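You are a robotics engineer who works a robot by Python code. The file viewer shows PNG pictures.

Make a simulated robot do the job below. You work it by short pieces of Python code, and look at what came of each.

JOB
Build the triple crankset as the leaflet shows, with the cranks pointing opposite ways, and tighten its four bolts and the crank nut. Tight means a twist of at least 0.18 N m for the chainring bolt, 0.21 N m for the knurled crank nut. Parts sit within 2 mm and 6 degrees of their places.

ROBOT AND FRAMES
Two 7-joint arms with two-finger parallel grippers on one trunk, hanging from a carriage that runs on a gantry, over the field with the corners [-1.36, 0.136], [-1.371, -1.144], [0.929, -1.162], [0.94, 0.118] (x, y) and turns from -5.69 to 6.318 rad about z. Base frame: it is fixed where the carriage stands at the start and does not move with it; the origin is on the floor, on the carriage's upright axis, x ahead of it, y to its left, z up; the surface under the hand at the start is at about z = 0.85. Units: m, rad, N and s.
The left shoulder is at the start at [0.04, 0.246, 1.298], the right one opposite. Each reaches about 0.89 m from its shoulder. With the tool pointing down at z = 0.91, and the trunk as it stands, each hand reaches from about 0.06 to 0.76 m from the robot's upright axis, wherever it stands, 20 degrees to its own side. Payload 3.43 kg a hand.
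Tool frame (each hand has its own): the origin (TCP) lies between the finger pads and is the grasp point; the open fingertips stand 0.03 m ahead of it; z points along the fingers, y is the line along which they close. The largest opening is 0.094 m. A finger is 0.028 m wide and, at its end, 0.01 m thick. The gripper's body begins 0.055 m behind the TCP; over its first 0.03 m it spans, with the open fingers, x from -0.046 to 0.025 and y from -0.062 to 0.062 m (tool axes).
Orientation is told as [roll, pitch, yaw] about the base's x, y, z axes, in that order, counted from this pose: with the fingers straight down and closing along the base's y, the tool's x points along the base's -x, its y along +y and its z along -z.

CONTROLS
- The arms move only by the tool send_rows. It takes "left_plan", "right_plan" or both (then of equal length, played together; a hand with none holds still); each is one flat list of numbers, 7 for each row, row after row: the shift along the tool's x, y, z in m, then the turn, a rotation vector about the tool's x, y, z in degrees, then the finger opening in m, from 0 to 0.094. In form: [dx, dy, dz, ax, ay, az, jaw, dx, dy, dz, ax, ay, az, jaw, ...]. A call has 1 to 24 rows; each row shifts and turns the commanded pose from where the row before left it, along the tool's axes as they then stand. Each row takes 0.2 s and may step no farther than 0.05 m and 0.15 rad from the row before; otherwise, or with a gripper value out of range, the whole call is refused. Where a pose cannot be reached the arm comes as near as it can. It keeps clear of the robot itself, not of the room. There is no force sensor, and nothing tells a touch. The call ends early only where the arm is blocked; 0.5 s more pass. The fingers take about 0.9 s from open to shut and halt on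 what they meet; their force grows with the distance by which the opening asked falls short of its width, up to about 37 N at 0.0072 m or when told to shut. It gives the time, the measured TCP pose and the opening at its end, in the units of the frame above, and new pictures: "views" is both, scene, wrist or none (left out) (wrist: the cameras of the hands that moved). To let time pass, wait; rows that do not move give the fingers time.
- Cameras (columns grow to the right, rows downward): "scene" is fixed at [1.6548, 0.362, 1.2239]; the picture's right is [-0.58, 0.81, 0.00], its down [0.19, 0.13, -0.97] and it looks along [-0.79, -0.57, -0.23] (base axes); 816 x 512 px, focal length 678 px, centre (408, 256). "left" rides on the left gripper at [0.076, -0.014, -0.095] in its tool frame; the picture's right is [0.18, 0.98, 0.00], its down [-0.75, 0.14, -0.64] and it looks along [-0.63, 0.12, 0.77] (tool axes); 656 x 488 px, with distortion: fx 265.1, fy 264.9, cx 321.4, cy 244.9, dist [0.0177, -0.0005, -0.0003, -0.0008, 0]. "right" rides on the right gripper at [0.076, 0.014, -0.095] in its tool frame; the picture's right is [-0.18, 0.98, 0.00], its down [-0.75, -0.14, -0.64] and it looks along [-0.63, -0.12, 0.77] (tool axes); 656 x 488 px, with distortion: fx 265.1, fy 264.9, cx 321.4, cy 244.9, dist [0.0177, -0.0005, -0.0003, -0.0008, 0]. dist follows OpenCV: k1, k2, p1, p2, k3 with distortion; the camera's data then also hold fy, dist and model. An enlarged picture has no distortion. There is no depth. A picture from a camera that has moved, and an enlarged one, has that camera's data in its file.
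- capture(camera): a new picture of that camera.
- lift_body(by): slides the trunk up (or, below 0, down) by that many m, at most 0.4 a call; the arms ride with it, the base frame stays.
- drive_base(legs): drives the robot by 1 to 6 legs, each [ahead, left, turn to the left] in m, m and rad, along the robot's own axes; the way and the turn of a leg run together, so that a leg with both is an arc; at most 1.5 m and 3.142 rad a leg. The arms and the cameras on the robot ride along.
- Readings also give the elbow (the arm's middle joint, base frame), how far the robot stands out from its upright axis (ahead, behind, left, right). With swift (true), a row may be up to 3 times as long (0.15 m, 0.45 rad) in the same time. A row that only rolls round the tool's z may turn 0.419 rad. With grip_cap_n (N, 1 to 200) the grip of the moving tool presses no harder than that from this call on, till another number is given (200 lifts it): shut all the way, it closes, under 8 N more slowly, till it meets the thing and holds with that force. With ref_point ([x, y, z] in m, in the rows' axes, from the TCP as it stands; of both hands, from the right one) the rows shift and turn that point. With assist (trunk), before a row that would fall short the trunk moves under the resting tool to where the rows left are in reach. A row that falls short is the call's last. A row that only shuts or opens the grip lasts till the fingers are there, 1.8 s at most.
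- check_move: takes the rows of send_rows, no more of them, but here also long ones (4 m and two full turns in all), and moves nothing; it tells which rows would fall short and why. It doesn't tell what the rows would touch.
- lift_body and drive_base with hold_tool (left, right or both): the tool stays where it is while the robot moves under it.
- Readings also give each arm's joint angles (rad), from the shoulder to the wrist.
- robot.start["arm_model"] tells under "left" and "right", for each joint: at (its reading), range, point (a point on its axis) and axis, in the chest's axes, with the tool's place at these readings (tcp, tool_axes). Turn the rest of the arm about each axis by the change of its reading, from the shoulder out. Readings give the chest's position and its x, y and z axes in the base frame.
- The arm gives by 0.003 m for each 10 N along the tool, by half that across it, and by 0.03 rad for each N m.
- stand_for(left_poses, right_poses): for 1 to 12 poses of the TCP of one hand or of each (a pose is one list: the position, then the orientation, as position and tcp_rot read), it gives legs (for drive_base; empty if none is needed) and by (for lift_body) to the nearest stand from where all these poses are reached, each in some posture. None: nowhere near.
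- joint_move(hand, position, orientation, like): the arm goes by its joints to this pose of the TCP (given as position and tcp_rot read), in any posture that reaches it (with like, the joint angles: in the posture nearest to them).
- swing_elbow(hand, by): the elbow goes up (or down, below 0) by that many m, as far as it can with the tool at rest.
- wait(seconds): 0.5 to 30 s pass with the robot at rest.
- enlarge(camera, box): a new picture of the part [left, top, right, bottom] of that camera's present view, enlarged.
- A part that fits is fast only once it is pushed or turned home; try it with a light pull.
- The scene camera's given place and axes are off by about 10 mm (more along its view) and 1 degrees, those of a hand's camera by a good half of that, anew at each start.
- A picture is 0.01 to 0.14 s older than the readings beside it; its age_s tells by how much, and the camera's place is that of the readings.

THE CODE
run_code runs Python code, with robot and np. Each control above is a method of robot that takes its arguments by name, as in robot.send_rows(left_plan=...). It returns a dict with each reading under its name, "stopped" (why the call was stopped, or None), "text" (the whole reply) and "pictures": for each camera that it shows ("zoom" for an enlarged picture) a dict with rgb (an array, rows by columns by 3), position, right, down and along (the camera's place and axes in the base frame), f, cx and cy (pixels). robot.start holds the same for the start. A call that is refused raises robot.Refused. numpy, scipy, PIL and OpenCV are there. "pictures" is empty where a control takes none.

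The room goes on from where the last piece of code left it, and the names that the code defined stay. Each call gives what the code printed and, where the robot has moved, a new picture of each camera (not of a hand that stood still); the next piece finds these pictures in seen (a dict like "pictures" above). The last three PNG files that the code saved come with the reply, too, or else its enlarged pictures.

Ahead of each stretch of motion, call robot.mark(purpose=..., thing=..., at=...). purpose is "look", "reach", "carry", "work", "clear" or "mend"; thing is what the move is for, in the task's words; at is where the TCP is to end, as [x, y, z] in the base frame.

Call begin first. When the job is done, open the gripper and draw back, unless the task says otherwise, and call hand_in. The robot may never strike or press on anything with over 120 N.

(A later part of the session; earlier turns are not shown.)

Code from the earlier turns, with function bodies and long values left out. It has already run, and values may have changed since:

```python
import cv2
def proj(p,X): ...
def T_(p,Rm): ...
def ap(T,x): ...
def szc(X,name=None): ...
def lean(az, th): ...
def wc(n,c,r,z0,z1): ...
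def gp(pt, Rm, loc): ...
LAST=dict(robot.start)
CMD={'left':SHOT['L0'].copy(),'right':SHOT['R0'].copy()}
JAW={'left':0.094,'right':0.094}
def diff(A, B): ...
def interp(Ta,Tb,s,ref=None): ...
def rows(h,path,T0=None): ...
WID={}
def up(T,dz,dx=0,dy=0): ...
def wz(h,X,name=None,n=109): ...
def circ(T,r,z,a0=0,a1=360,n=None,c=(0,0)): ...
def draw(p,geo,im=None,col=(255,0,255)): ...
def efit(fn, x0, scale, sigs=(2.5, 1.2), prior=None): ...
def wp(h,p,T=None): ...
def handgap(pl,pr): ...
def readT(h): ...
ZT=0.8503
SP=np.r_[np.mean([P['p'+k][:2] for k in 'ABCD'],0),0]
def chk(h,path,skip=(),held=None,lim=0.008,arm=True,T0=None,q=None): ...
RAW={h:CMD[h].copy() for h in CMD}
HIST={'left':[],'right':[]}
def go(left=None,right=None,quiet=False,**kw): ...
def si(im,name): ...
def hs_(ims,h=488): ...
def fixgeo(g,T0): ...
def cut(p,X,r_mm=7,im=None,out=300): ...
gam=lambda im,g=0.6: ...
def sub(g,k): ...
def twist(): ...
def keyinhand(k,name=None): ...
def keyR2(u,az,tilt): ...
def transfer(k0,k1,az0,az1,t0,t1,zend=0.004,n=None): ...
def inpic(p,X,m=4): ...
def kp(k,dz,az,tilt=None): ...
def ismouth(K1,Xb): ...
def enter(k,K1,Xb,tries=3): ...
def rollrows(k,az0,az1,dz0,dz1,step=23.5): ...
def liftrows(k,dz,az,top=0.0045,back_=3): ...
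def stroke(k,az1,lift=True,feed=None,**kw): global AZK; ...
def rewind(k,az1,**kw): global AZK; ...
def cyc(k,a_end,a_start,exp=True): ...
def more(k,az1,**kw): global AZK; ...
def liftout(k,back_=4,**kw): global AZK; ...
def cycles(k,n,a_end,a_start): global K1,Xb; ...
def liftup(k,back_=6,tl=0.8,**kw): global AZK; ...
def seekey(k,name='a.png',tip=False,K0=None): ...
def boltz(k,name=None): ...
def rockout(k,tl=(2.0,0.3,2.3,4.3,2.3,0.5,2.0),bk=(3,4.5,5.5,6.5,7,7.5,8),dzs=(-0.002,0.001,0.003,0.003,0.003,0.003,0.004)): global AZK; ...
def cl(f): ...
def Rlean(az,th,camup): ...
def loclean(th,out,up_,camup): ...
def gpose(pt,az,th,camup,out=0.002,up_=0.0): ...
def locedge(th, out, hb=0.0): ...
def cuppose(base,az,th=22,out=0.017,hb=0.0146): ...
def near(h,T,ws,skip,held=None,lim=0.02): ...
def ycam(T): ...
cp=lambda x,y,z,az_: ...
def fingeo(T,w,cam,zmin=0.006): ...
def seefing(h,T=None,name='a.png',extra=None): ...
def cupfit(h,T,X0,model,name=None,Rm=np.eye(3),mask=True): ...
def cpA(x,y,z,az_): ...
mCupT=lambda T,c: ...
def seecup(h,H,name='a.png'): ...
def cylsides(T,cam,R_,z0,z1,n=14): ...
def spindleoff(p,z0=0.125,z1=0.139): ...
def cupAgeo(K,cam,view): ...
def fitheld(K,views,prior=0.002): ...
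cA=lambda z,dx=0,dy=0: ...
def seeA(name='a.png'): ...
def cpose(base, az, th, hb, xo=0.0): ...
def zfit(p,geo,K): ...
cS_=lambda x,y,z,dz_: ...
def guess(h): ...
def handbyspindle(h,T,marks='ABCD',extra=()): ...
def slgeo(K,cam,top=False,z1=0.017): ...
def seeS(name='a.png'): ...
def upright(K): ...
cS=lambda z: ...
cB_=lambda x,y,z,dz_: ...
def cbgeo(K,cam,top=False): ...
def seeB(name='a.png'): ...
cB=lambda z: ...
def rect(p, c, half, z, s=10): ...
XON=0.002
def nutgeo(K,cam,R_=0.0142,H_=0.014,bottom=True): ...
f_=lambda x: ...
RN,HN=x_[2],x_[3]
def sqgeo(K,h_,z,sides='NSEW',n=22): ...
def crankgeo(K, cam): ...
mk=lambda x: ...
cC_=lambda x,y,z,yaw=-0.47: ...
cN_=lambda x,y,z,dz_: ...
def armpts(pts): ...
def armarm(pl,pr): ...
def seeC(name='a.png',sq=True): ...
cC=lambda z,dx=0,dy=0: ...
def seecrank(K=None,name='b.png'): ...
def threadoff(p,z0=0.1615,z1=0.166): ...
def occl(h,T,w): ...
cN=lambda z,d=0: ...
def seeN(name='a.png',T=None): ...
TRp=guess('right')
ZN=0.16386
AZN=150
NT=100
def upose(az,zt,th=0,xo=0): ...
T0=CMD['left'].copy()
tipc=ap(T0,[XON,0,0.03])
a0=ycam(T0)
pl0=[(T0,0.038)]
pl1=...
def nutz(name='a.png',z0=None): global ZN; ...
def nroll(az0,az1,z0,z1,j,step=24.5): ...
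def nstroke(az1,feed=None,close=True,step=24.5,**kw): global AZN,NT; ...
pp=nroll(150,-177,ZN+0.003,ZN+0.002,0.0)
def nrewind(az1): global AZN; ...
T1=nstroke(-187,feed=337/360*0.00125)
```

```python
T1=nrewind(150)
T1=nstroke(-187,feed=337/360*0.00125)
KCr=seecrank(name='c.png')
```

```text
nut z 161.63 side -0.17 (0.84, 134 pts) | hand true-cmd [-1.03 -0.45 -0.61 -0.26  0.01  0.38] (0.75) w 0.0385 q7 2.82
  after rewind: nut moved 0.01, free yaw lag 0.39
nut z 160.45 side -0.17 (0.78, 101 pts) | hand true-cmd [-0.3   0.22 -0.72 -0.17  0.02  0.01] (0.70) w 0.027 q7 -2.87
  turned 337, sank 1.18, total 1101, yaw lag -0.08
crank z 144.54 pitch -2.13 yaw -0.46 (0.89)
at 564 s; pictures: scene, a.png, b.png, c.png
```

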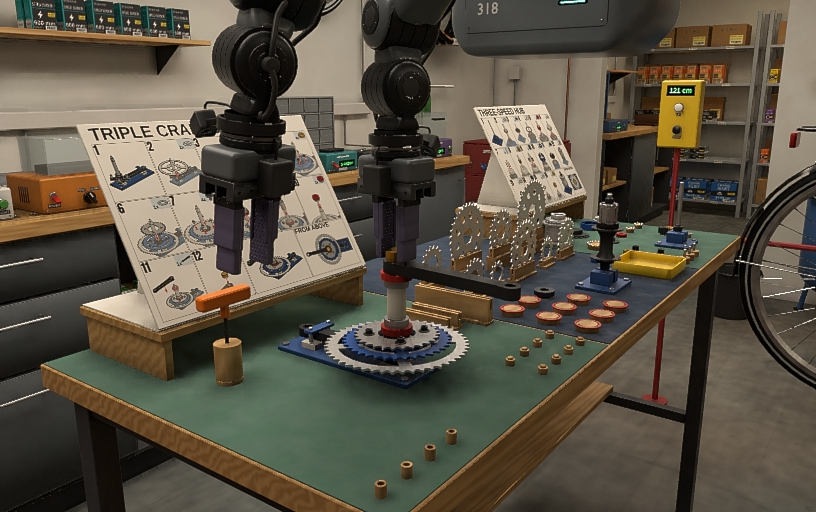

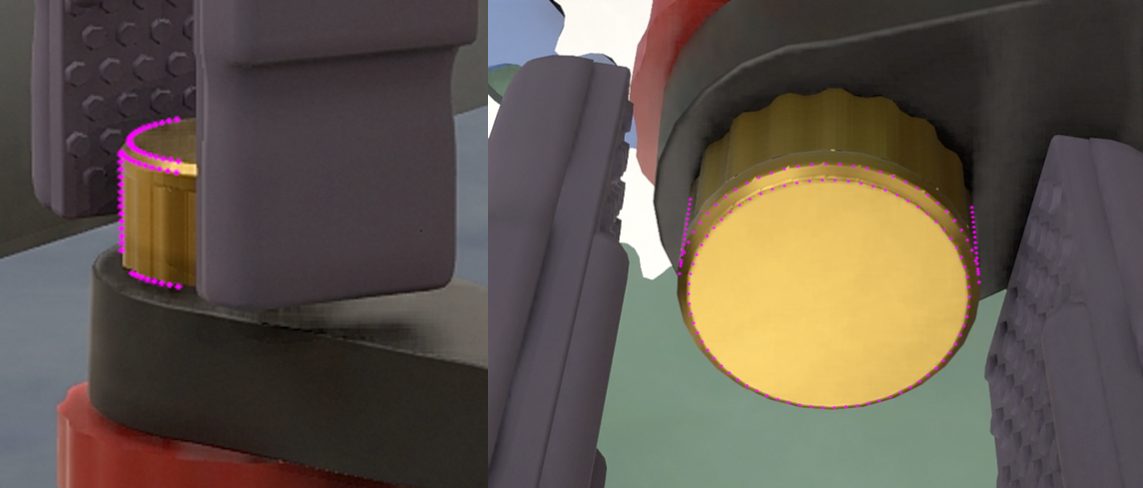

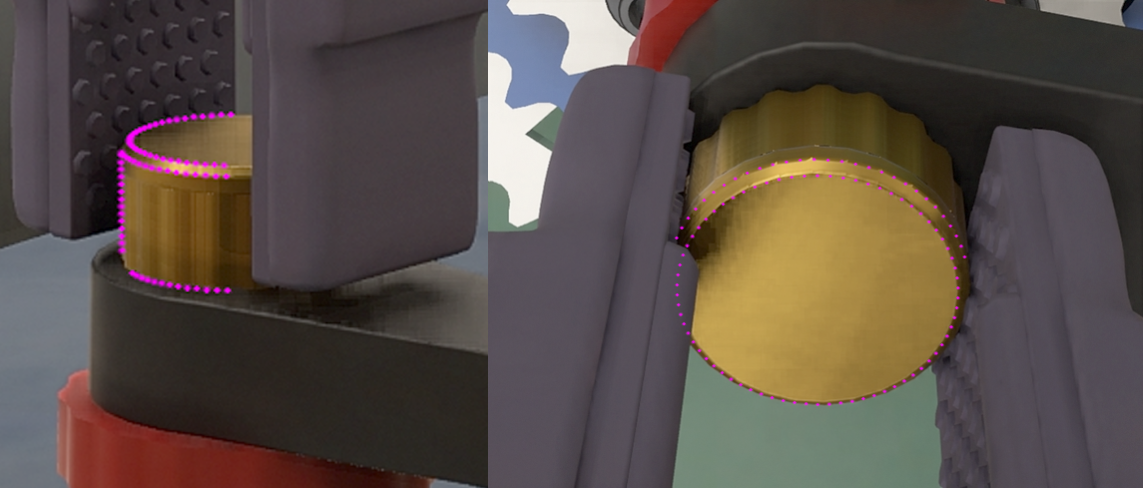

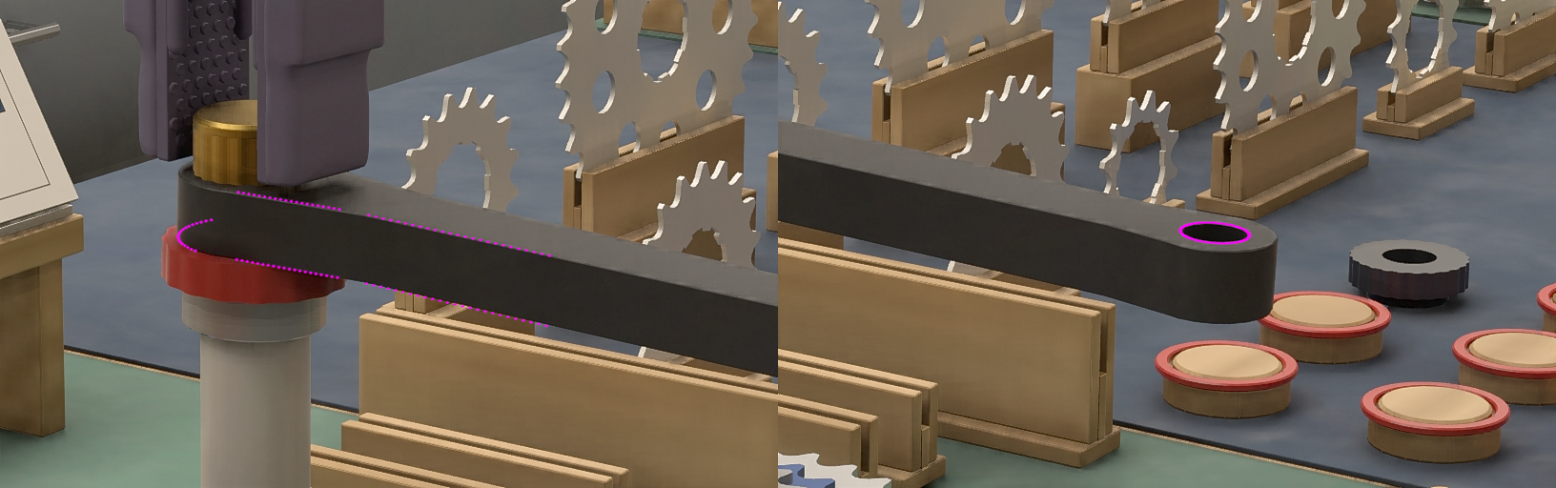

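```python
T1=nrewind(150)
T1=nstroke(-70,feed=0.0006)
KCr=seecrank(name='c.png')
```

```text
nut z 160.48 side -0.18 (0.81, 134 pts) | hand true-cmd [ 0.41  0.89 -1.06  0.    0.    0.15] (0.75) w 0.0381 q7 2.80
  after rewind: nut moved 0.03, free yaw lag 0.14
nut z 159.74 side -0.01 (0.86, 102 pts) | hand true-cmd [ 0.11 -0.47 -0.5  -0.07 -0.15  0.18] (0.68) w 0.0272 q7 -0.85
  turned 220, sank 0.74, total 1321, yaw lag 0.17
crank z 143.96 pitch -0.58 yaw -0.40 (0.90)
at 571 s; pictures: scene, left, a.png, b.png, c.png
```

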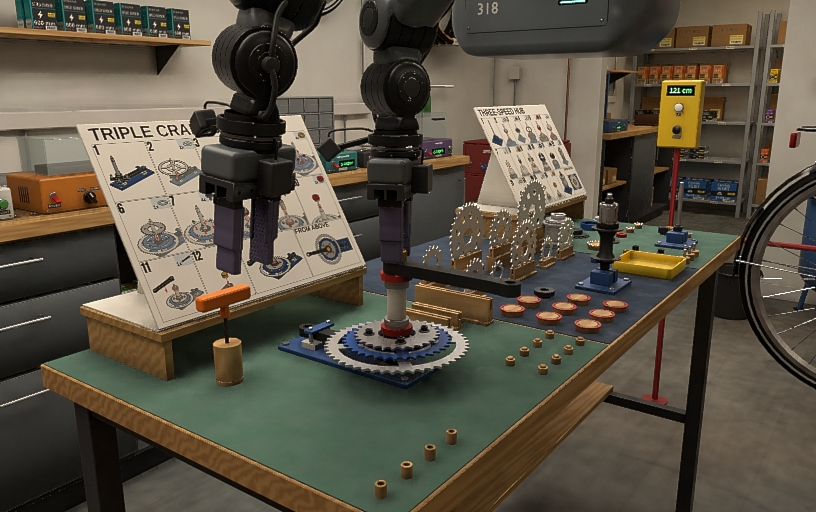

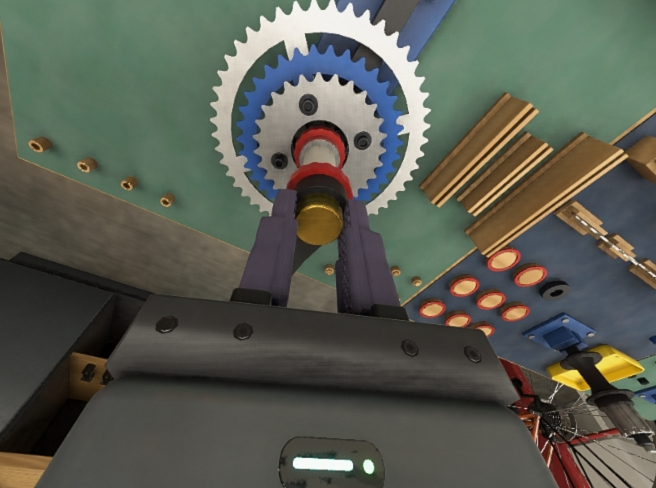

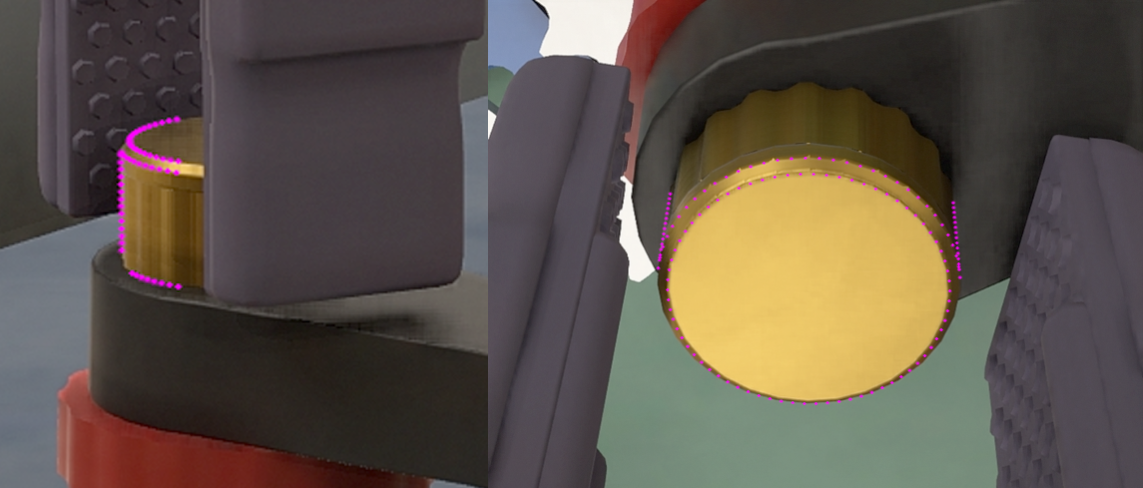

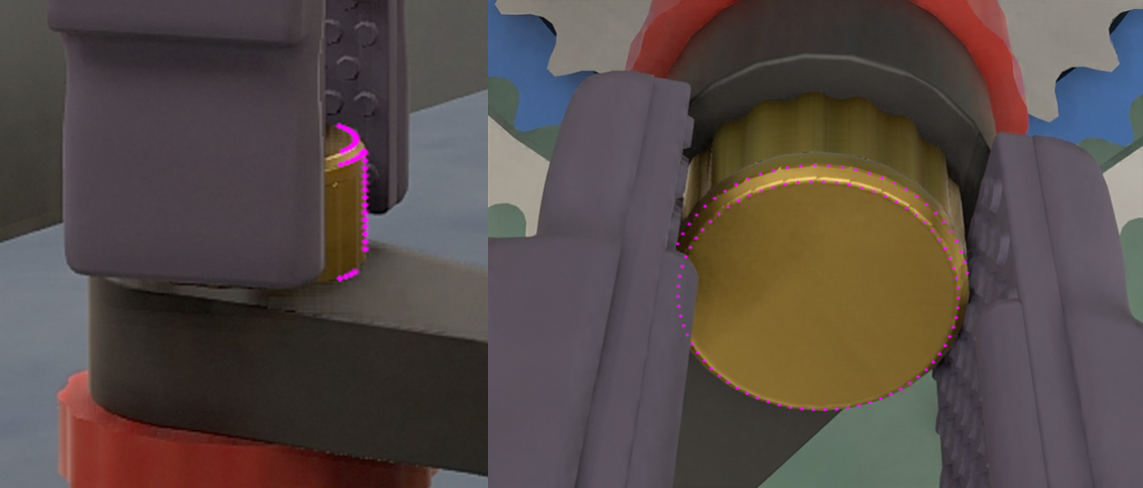

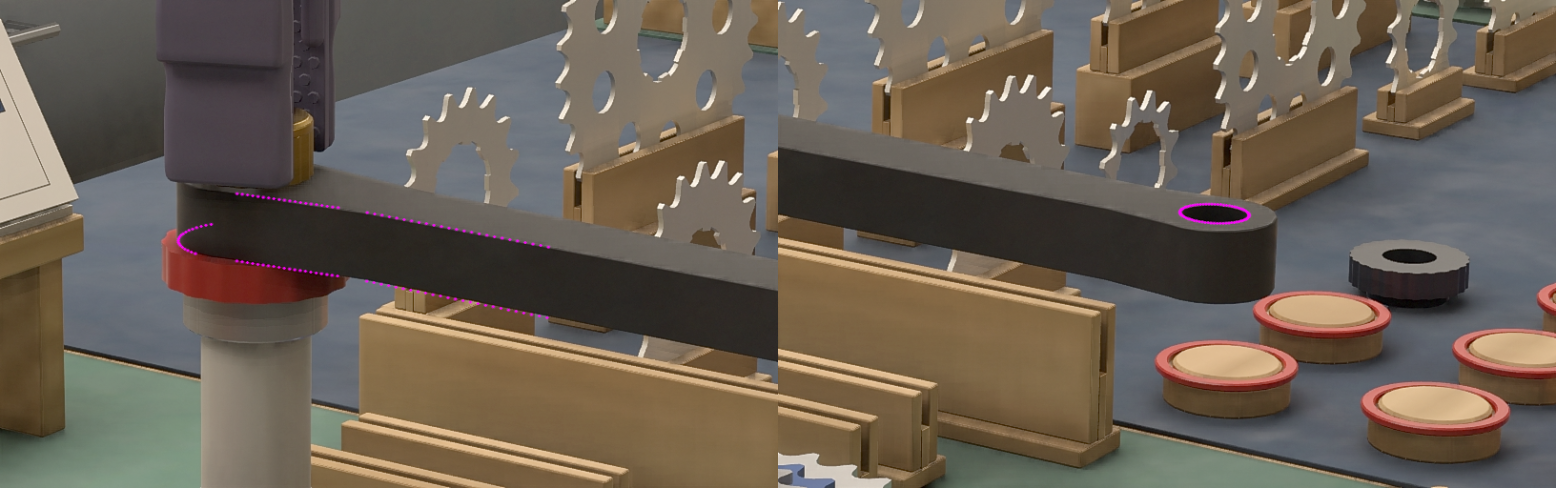

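```python
robot.mark(purpose="work",thing="knurled crank nut",at=[0.9526,-0.1676,ZT+ZN+0.033])
T1=nstroke(-187,feed=0.0002,close=False)
```

```text
nut z 159.28 side -0.01 (0.75, 112 pts) | hand true-cmd [-1.1   0.07 -0.52  0.11 -0.01  0.24] (0.70) w 0.027 q7 -2.86
  turned 117, sank 0.45, total 1438, yaw lag 0.25
at 572 s; pictures: scene, left, b.png
```

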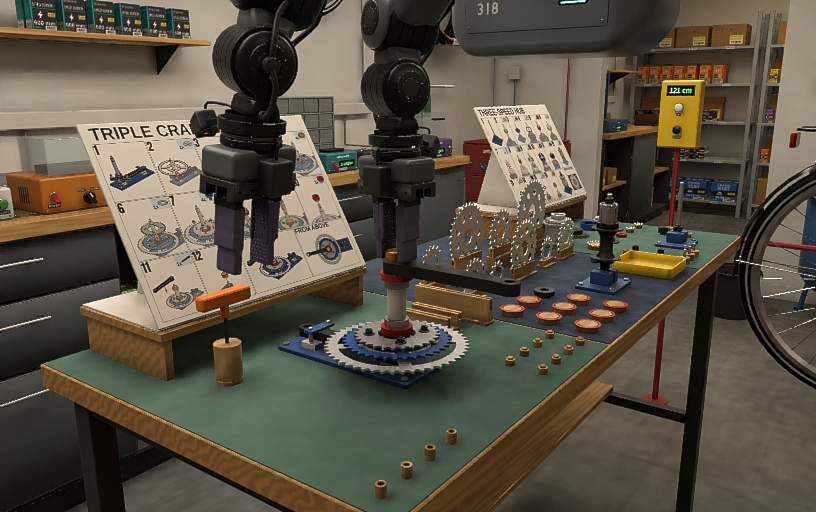

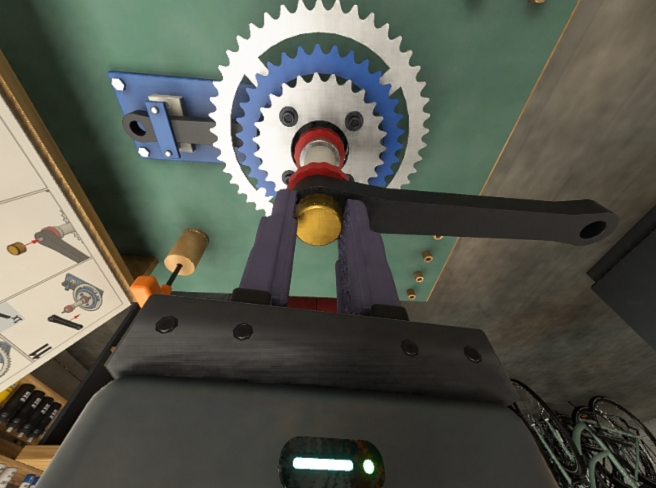

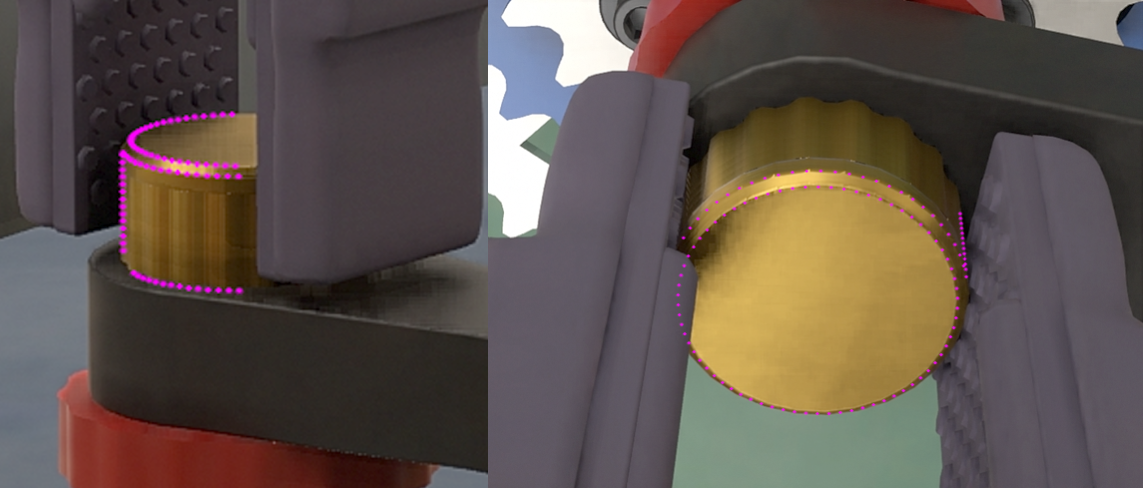

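```python
T1=nrewind(0)
T1=nstroke(-90,feed=0.0002)
```

```text
nut z 159.28 side -0.18 (0.77, 134 pts) | hand true-cmd [-1.92 -0.02 -0.13 -0.34  0.11  0.26] (0.71) w 0.038 q7 0.21
  after rewind: nut moved -0.00, free yaw lag 0.22
nut z 159.35 side -0.07 (0.71, 116 pts) | hand true-cmd [ 0.21 -0.59 -0.26 -0.4   0.34  0.41] (0.72) w 0.0273 q7 -1.26
  turned 90, sank -0.08, total 1528, yaw lag 0.35
at 578 s; pictures: scene, left, a.png, b.png
```

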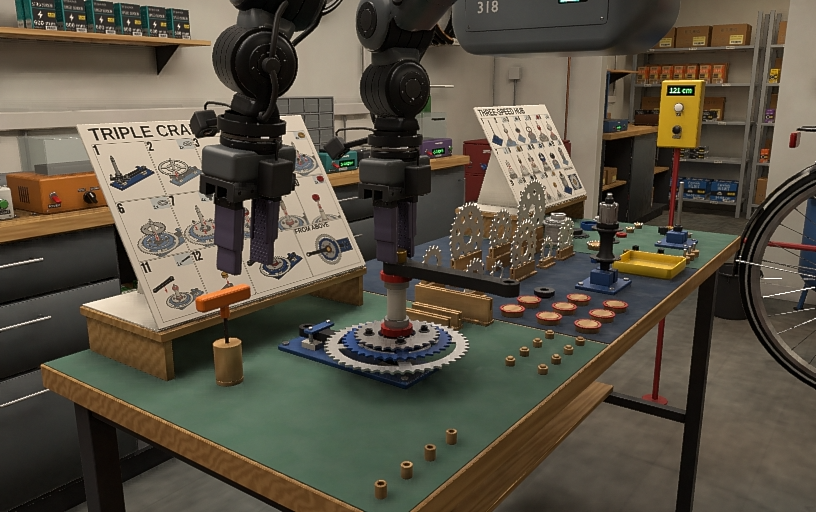

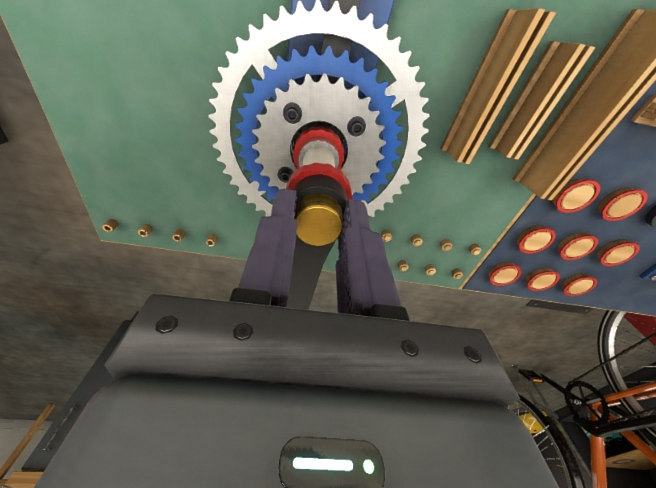

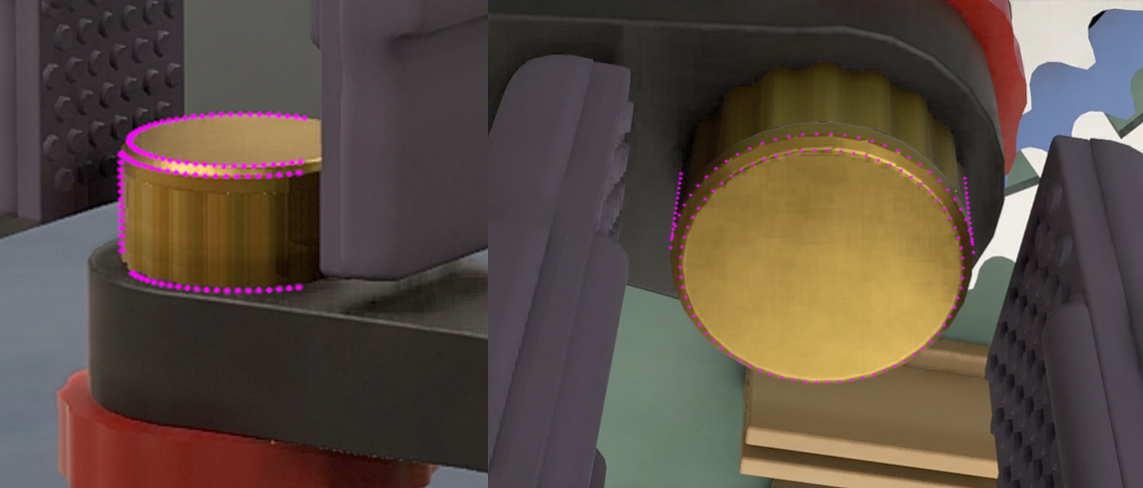

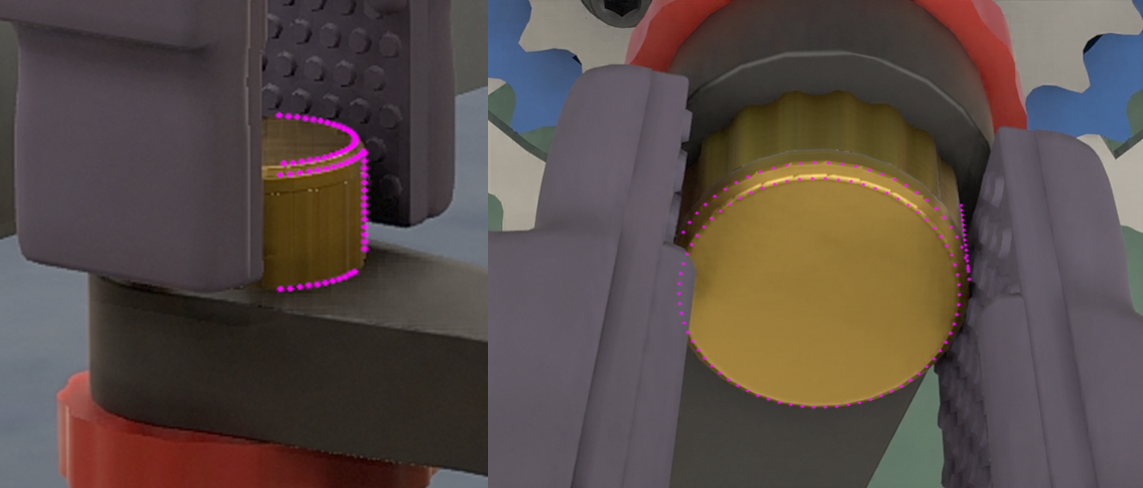

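```python
def flz():
    T=guess('left');K=T_([SP[0],SP[1],ZT+ZN],np.eye(3));return wp('left',wz('left',ap(K,[0,0,0.007])),T)
f0=flz();print(f0.keys())
T1=nstroke(-140,feed=0.0001,close=False)
f1=flz()
si(hs_([gam(f0['rgb'],0.6),gam(f1['rgb'],0.6)]),'c.png')
```

```text
dict_keys(['position', 'right', 'down', 'along', 'f', 'cx', 'cy', 'age_s', 'rgb', 'raw'])
nut z 159.06 side 0.09 (0.76, 115 pts) | hand true-cmd [ 0.9   0.65  0.12 -0.27  0.23  0.39] (0.69) w 0.0271 q7 -2.08
  turned 50, sank 0.29, total 1578, yaw lag 0.40
at 579 s; pictures: scene, left, b.png, c.png
```

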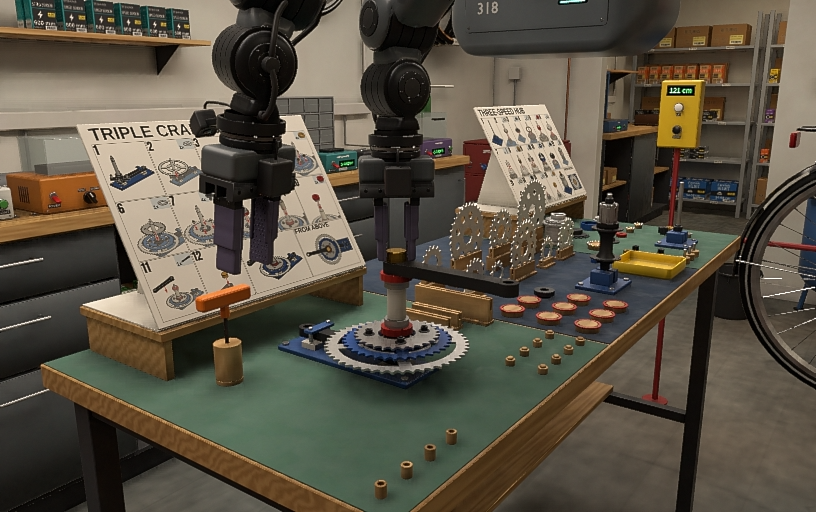

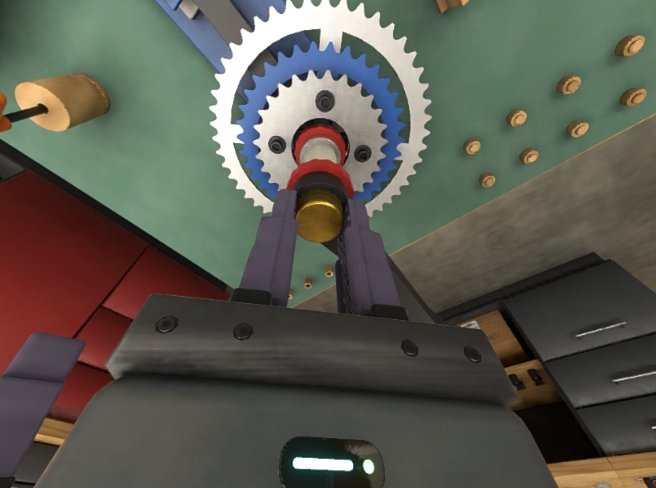

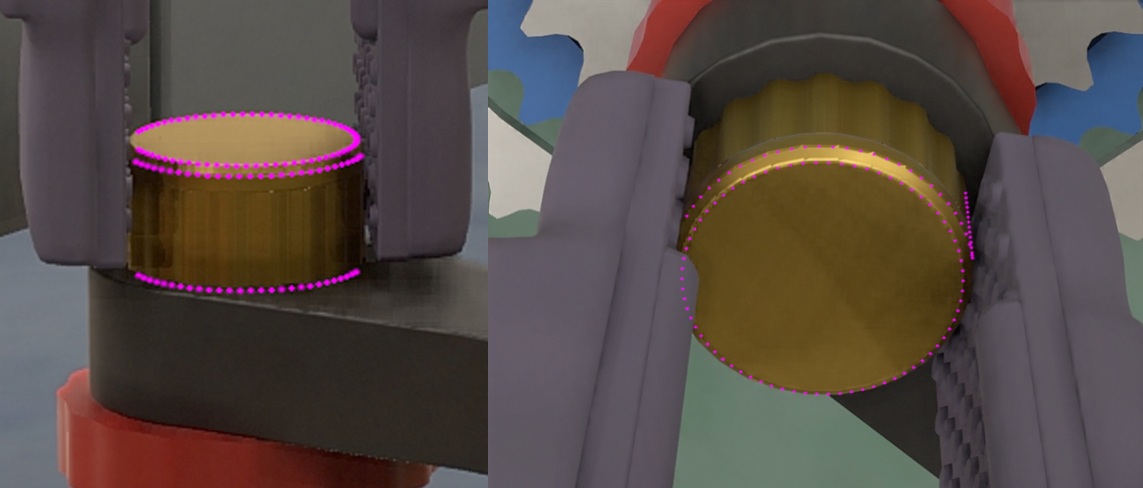

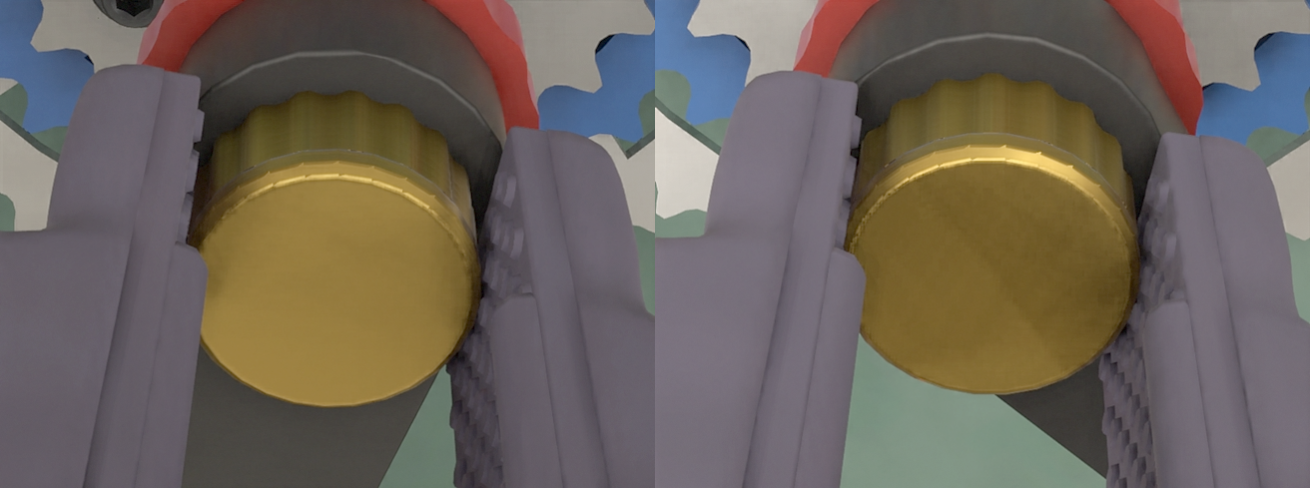

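```python
f0=f1
T1=nstroke(-187,feed=0.0001,close=False,grip_cap_n=200)
f1=flz()
si(hs_([gam(f0['rgb'],0.6),gam(f1['rgb'],0.6)]),'c.png')
```

```text
nut z 159.18 side -0.23 (0.70, 96 pts) | hand true-cmd [ 0.25  0.09  0.55 -0.05  0.06  0.18] (0.70) w 0.0269 q7 -2.85
  turned 47, sank -0.11, total 1625, yaw lag 0.20
at 580 s; pictures: scene, left, b.png, c.png
```

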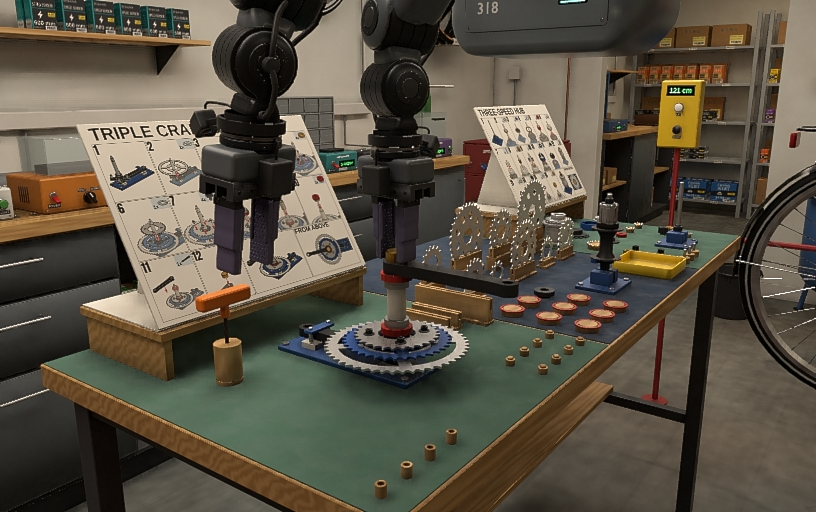

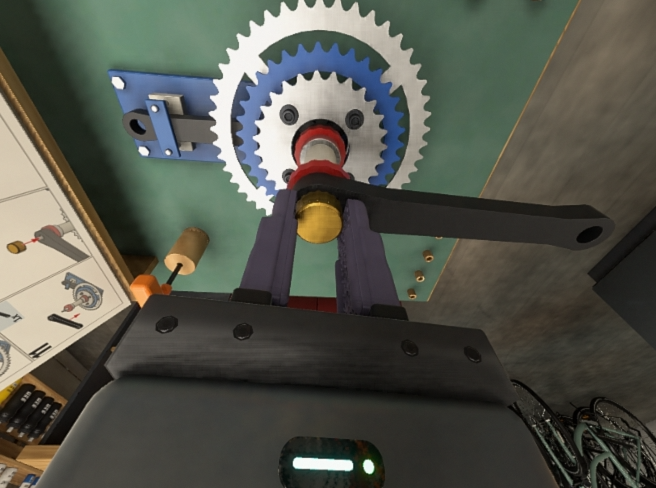

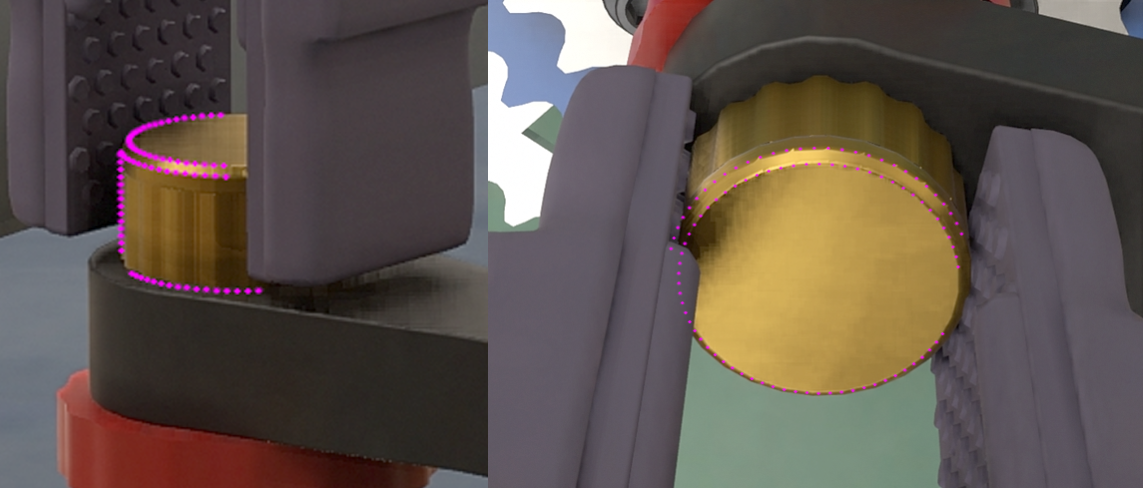

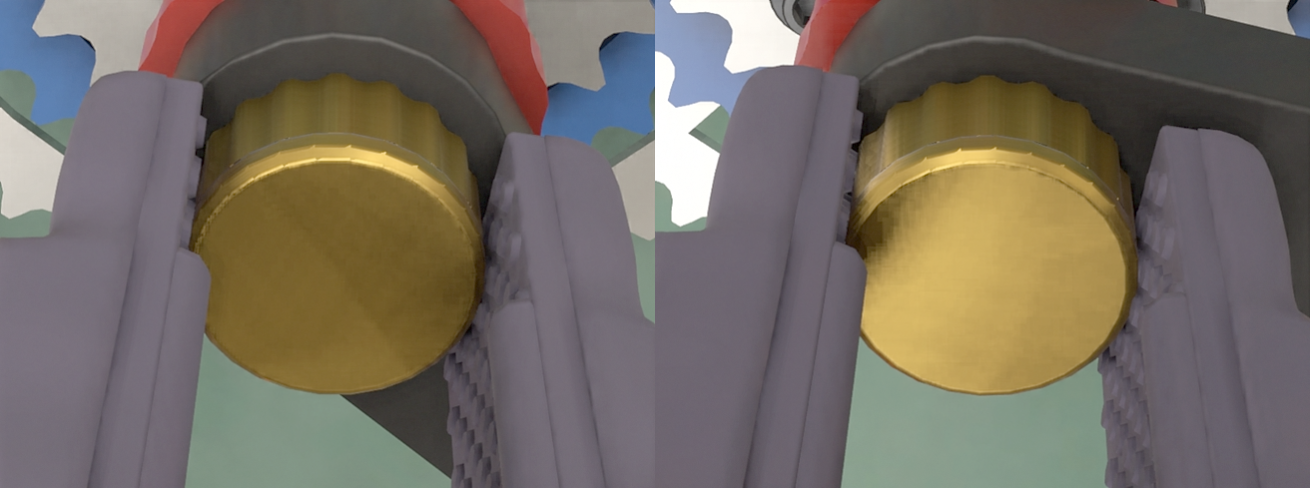

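```python
print(RN,HN)
K1=seecrank(name='c.png')
```

```text
0.013881508139860253 0.014348652098344601
crank z 143.70 pitch -0.17 yaw -2.31 (0.89)
at 580 s; pictures: c.png
```

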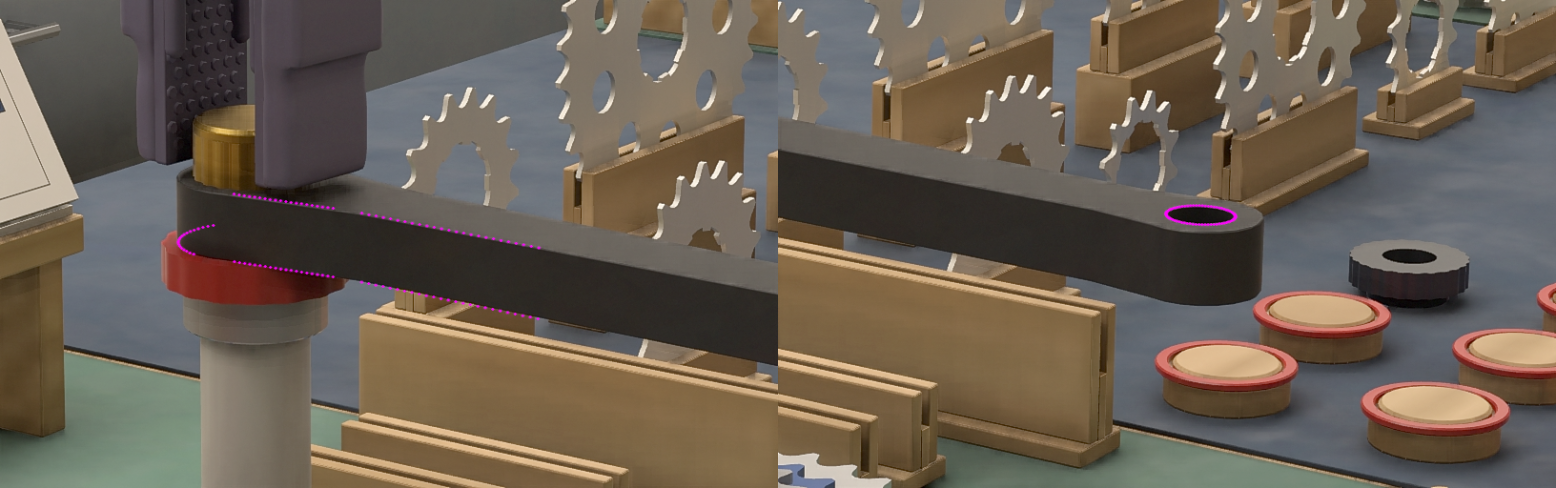

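```python
def nutc(p,z=None):
    z=ZN if z is None else z
    K=T_([SP[0],SP[1],ZT+z],np.eye(3));g=circ(K,RN-0.0012,HN);m_=fixgeo(g,K)
    g=nutgeo(K,p['position'],RN,HN,bottom=False);m_=fixgeo(g,K)
    x2,s2=efit(lambda x:[(p,m_(T_(K[:3,3]+[x[0],x[1],0],np.eye(3))))],np.zeros(2),[3e-4,3e-4],sigs=(10,5,2.5,1.2))
    return K[:3,3]+[x2[0],x2[1],0]
def unwrap(p,c,span=75,r=None):
    r=RN-0.0003 if r is None else r
    d=np.array(p['position'])-c;a0=np.arctan2(d[1],d[0]);A=a0+np.radians(np.arange(-span,span,0.2));Z=np.arange(0.014,-0.003,-0.00008)
    AA,ZZ=np.meshgrid(A,Z);X=np.stack([c[0]+r*np.cos(AA),c[1]+r*np.sin(AA),c[2]+ZZ],-1).reshape(-1,3)
    uv=proj(p,X).reshape(len(Z),len(A),2).astype(np.float32)
    return cv2.remap(p['rgb'],uv[...,0],uv[...,1],cv2.INTER_CUBIC),np.degrees(a0)
U=[]
for p in (f0,f1):
    c=nutc(p);u,a0=unwrap(p,c);u=gam(u,0.6).copy();print(c,a0)
    for k in range(0,750,50):cv2.line(u,(k+25,200),(k+25,212),(255,255,255),1)
    U.append(u)
si(np.vstack(U),'a.png')
```

```text
[ 0.9522 -0.1677  1.0095] -131.14433524192643
[ 0.9528 -0.1681  1.0095] -178.48008477307673
at 580 s; pictures: a.png
```

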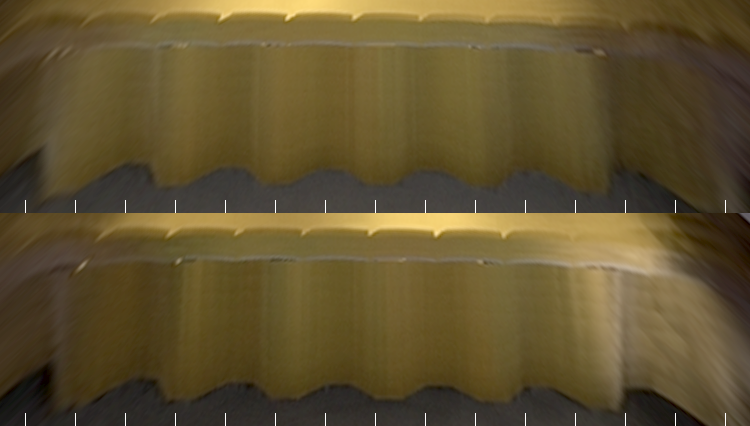

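```python
def showU(ps_,name='c.png'):
    U=[]
    for p in ps_:
        c=nutc(p);u,a0=unwrap(p,c);u=gam(u,0.6).copy();print(c,'cam az %.1f'%a0)
        for k in range(0,750,50):cv2.line(u,(k+25,200),(k+25,212),(255,255,255),1)
        U.append(u)
    si(np.vstack(U),name)
FS=[f0,f1]
robot.mark(purpose="work",thing="knurled crank nut",at=[0.9526,-0.1676,ZT+ZN+0.033])
T1=nrewind(0);FS.append(flz())
T1=nstroke(-95,feed=0.0001);FS.append(flz())
showU(FS[1:])
```

```text
nut z 159.19 side -0.17 (0.79, 134 pts) | hand true-cmd [ 1.31  0.09 -1.19 -0.17  0.11  0.49] (0.72) w 0.0379 q7 0.20
  after rewind: nut moved 0.01, free yaw lag 0.50
nut z 159.25 side -0.09 (0.71, 97 pts) | hand true-cmd [ 0.05 -1.01 -0.03 -0.31  0.43  0.37] (0.68) w 0.0269 q7 -1.35
  turned 95, sank -0.06, total 1720, yaw lag 0.35
[ 0.9528 -0.1681  1.0096] cam az -178.5
[ 0.9524 -0.1679  1.0096] cam az 8.8
[ 0.9531 -0.1667  1.0096] cam az -85.8
at 585 s; pictures: scene, left, a.png, b.png, c.png
```

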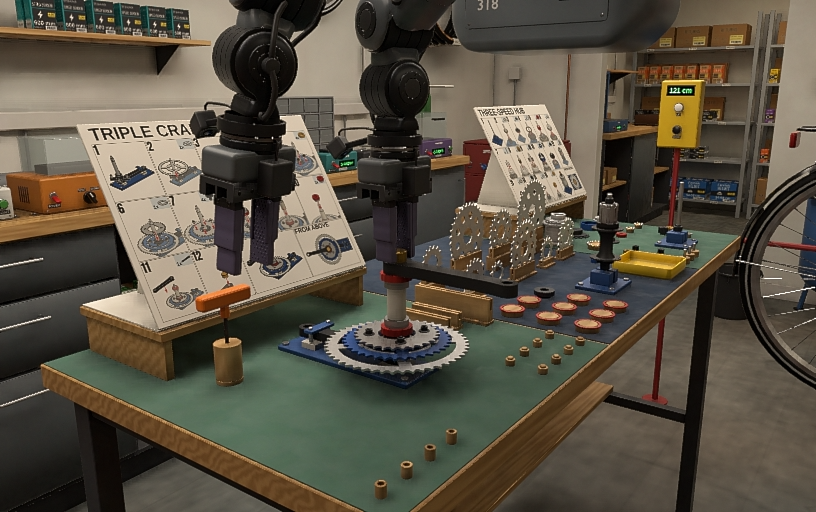

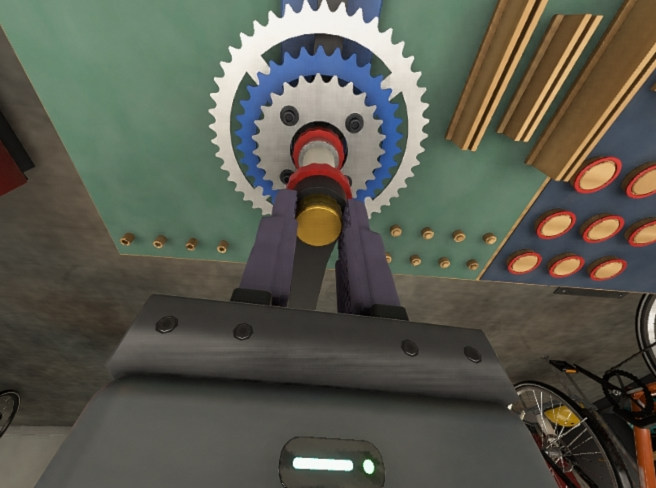

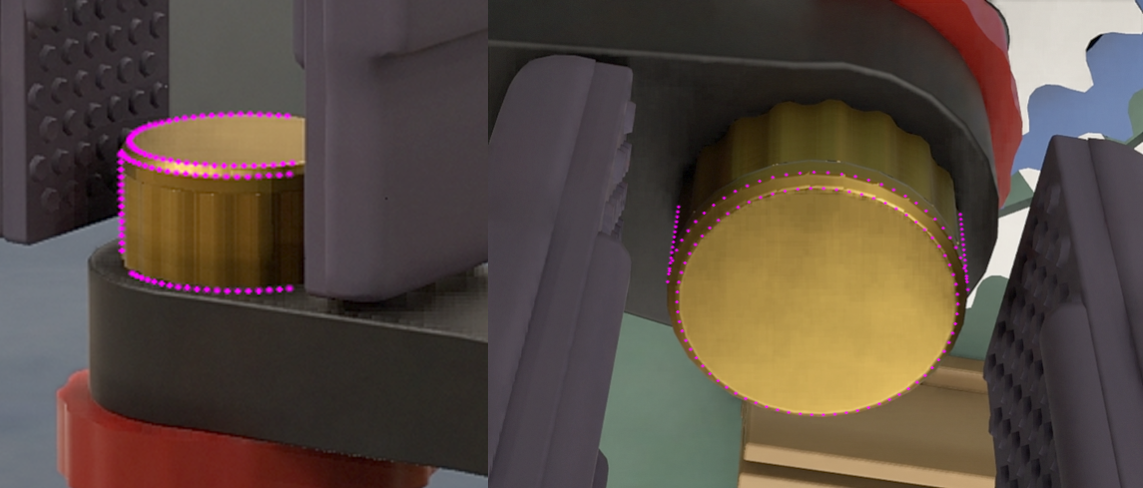

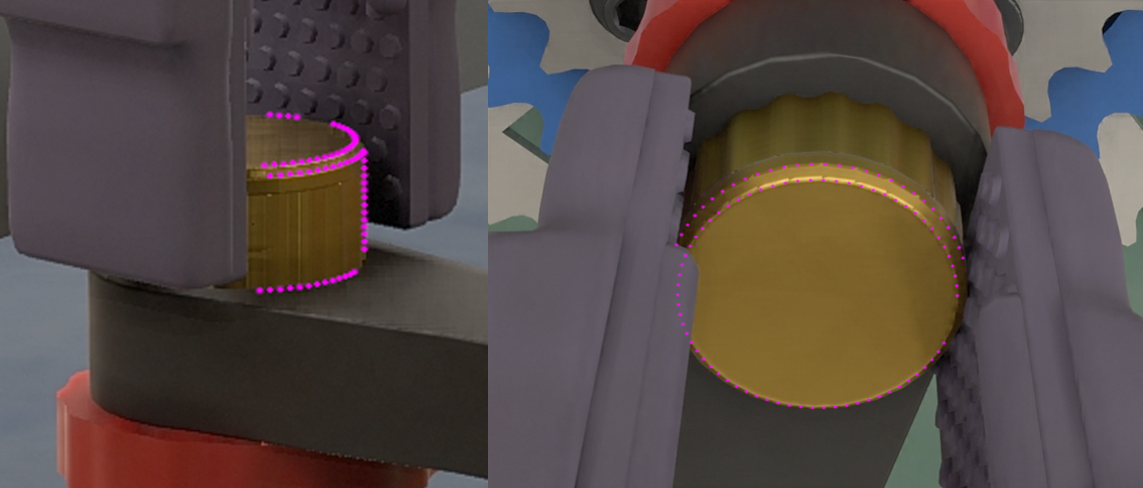

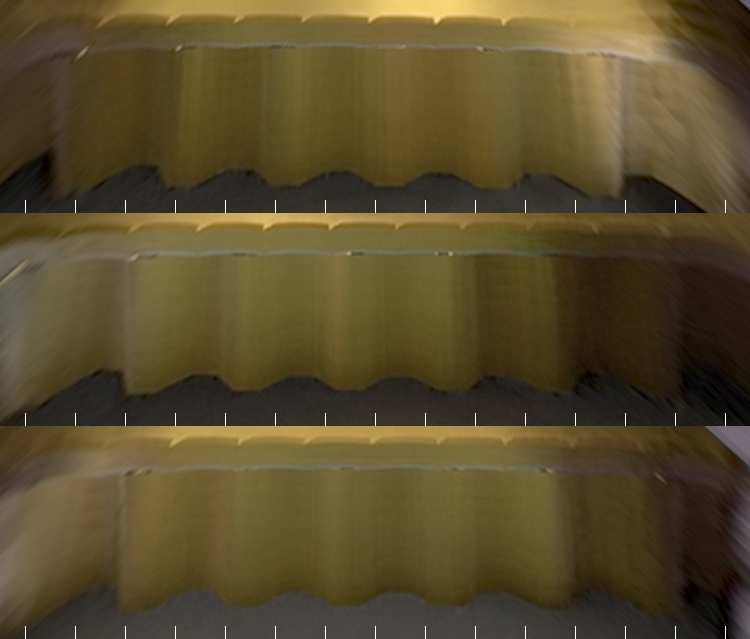

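```python
for i,r in enumerate(HIST['left']):
    Tc,j=r['path'][-1]
    if np.linalg.norm(Tc[:2,3]-SP[:2])<0.02 and i>15:
        az=np.degrees(np.arctan2(Tc[1,0],Tc[0,0]))
        print(i,'az %.0f jaw %.3f'%(az,j),diff(Tc,r['read']),np.round(r['q'],3))
```

```text
16 az 113 jaw 0.000 [ 1.25  1.02 -0.89 -0.2  -0.07 -0.09] [ 1.21   0.302 -1.66   2.016 -1.152 -0.574  1.944]
17 az 113 jaw 0.000 [ 0.26  1.27 -1.17 -0.04  0.1  -0.06] [ 1.19   0.311 -1.669  2.002 -1.122 -0.579  1.909]
18 az 113 jaw 0.000 [ 1.08 -0.14 -0.6   0.21 -0.08 -0.04] [ 1.159  0.311 -1.693  1.97  -1.073 -0.614  1.852]
19 az 113 jaw 0.000 [ 0.71  0.18  0.54  0.09 -0.25 -0.06] [ 1.133  0.316 -1.71   1.95  -1.031 -0.634  1.806]
20 az 113 jaw 0.058 [ 0.38 -0.08 -0.49 -0.24  0.24 -0.05] [ 1.131  0.321 -1.707  1.95  -1.025 -0.625  1.799]
25 az 132 jaw 0.000 [ 1.31 -0.61 -0.88  0.13  0.08 -0.41] [ 1.171  0.255 -1.658  2.056 -1.241 -0.787  2.347]
26 az 132 jaw 0.000 [ 0.78 -0.12  0.27 -0.1  -0.09  0.14] [ 1.159  0.265 -1.663  2.054 -1.222 -0.792  2.335]
27 az 132 jaw 0.000 [ 1.19  0.05  0.08  0.14 -0.05 -0.12] [ 1.152  0.26  -1.667  2.044 -1.22  -0.794  2.33 ]
28 az 32 jaw 0.000 [-0.79 -0.49  1.06 -0.13  0.39 -0.25] [ 1.396  0.152 -1.812  1.611 -1.122  0.227  0.452]
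29 az 150 jaw 0.038 [-2.09 -0.76  0.09  0.19  0.09 -0.02] [ 1.491 -0.052 -1.895  1.728 -1.269 -0.129  2.826]
30 az -177 jaw 0.000 [ 0.55  0.69 -0.46 -0.16  0.04 -0.33] [ 1.826 -0.215 -2.231  1.801 -0.82   0.093 -2.695]
31 az 150 jaw 0.038 [ 0.6  -0.06  0.08  0.04  0.29 -0.  ] [ 1.491 -0.042 -1.883  1.733 -1.276 -0.126  2.819]
32 az 173 jaw 0.000 [ 0.85  0.2   0.39  0.05  0.3  -0.14] [ 1.854 -0.232 -2.246  1.801 -0.792  0.119 -2.85 ]
33 az 150 jaw 0.038 [-0.41 -0.79 -0.65 -0.18  0.07  0.3 ] [ 1.48  -0.04  -1.883  1.73  -1.272 -0.14   2.819]
34 az 173 jaw 0.000 [-0.46 -0.67 -1.11 -0.04  0.1  -0.18] [ 1.826 -0.22  -2.234  1.796 -0.817  0.096 -2.868]
35 az 150 jaw 0.038 [-0.18  0.11 -1.6   0.16  0.05  0.04] [ 1.463 -0.04  -1.883  1.717 -1.281 -0.152  2.803]
36 az -70 jaw 0.000 [-0.14  0.25 -1.33  0.09 -0.06  0.08] [ 1.778 -0.192 -2.189  1.787 -0.888  0.066 -0.85 ]
37 az 173 jaw 0.000 [-1.01  0.22 -1.36  0.31  0.04  0.15] [ 1.819 -0.223 -2.231  1.792 -0.829  0.094 -2.861]
38 az 0 jaw 0.038 [-2.52  0.3  -0.8  -0.18  0.16  0.12] [ 1.499 -0.051 -1.918  1.733 -1.236 -0.126  0.209]
39 az -90 jaw 0.000 [-1.45 -0.57 -1.06 -0.28  0.38  0.25] [ 1.695 -0.14  -2.117  1.766 -0.986  0.019 -1.258]
40 az -140 jaw 0.000 [-0.58  0.95 -0.51 -0.06  0.22  0.3 ] [ 1.773 -0.185 -2.19   1.784 -0.888  0.066 -2.077]
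41 az 173 jaw 0.000 [-1.12 -0.85  0.11  0.1   0.18  0.1 ] [ 1.838 -0.237 -2.253  1.792 -0.792  0.108 -2.85 ]
42 az 0 jaw 0.038 [-0.34 -0.16 -2.38  0.02  0.17  0.4 ] [ 1.48  -0.045 -1.901  1.717 -1.258 -0.136  0.195]
43 az -95 jaw 0.000 [ 0.    0.06 -1.32 -0.08  0.47  0.25] [ 1.688 -0.147 -2.126  1.756 -0.983  0.019 -1.347]
at 585 s; pictures: none, as the robot has not moved
```

```python
def nslow(steps,**kw):
    global AZN,NT
    zt=ap(CMD['left'],[0,0,0.03])[2]-ZT;az=AZN;pl_=[]
    for s in steps:az-=s;pl_.append((upose(az,zt),0.0))
    go(left=pl_,quiet=True,**kw);NT+=AZN-az;AZN=az
    print('az',AZN,'lag',diff(RAW['left'],readT('left')),'q7',LAST['left_joint angles'][6],'w',LAST['left_width'])
nslow([5,4,3,2,1,1]);FS.append(flz());showU(FS[-2:])
```

```text
az -111 lag [-0.52 -0.07 -1.22 -0.15  0.2   0.56] q7 -1.595 w 0.0268
[ 0.9531 -0.1667  1.0096] cam az -85.8
[ 0.9532 -0.1669  1.0096] cam az -102.2
at 586 s; pictures: scene, left, c.png
```

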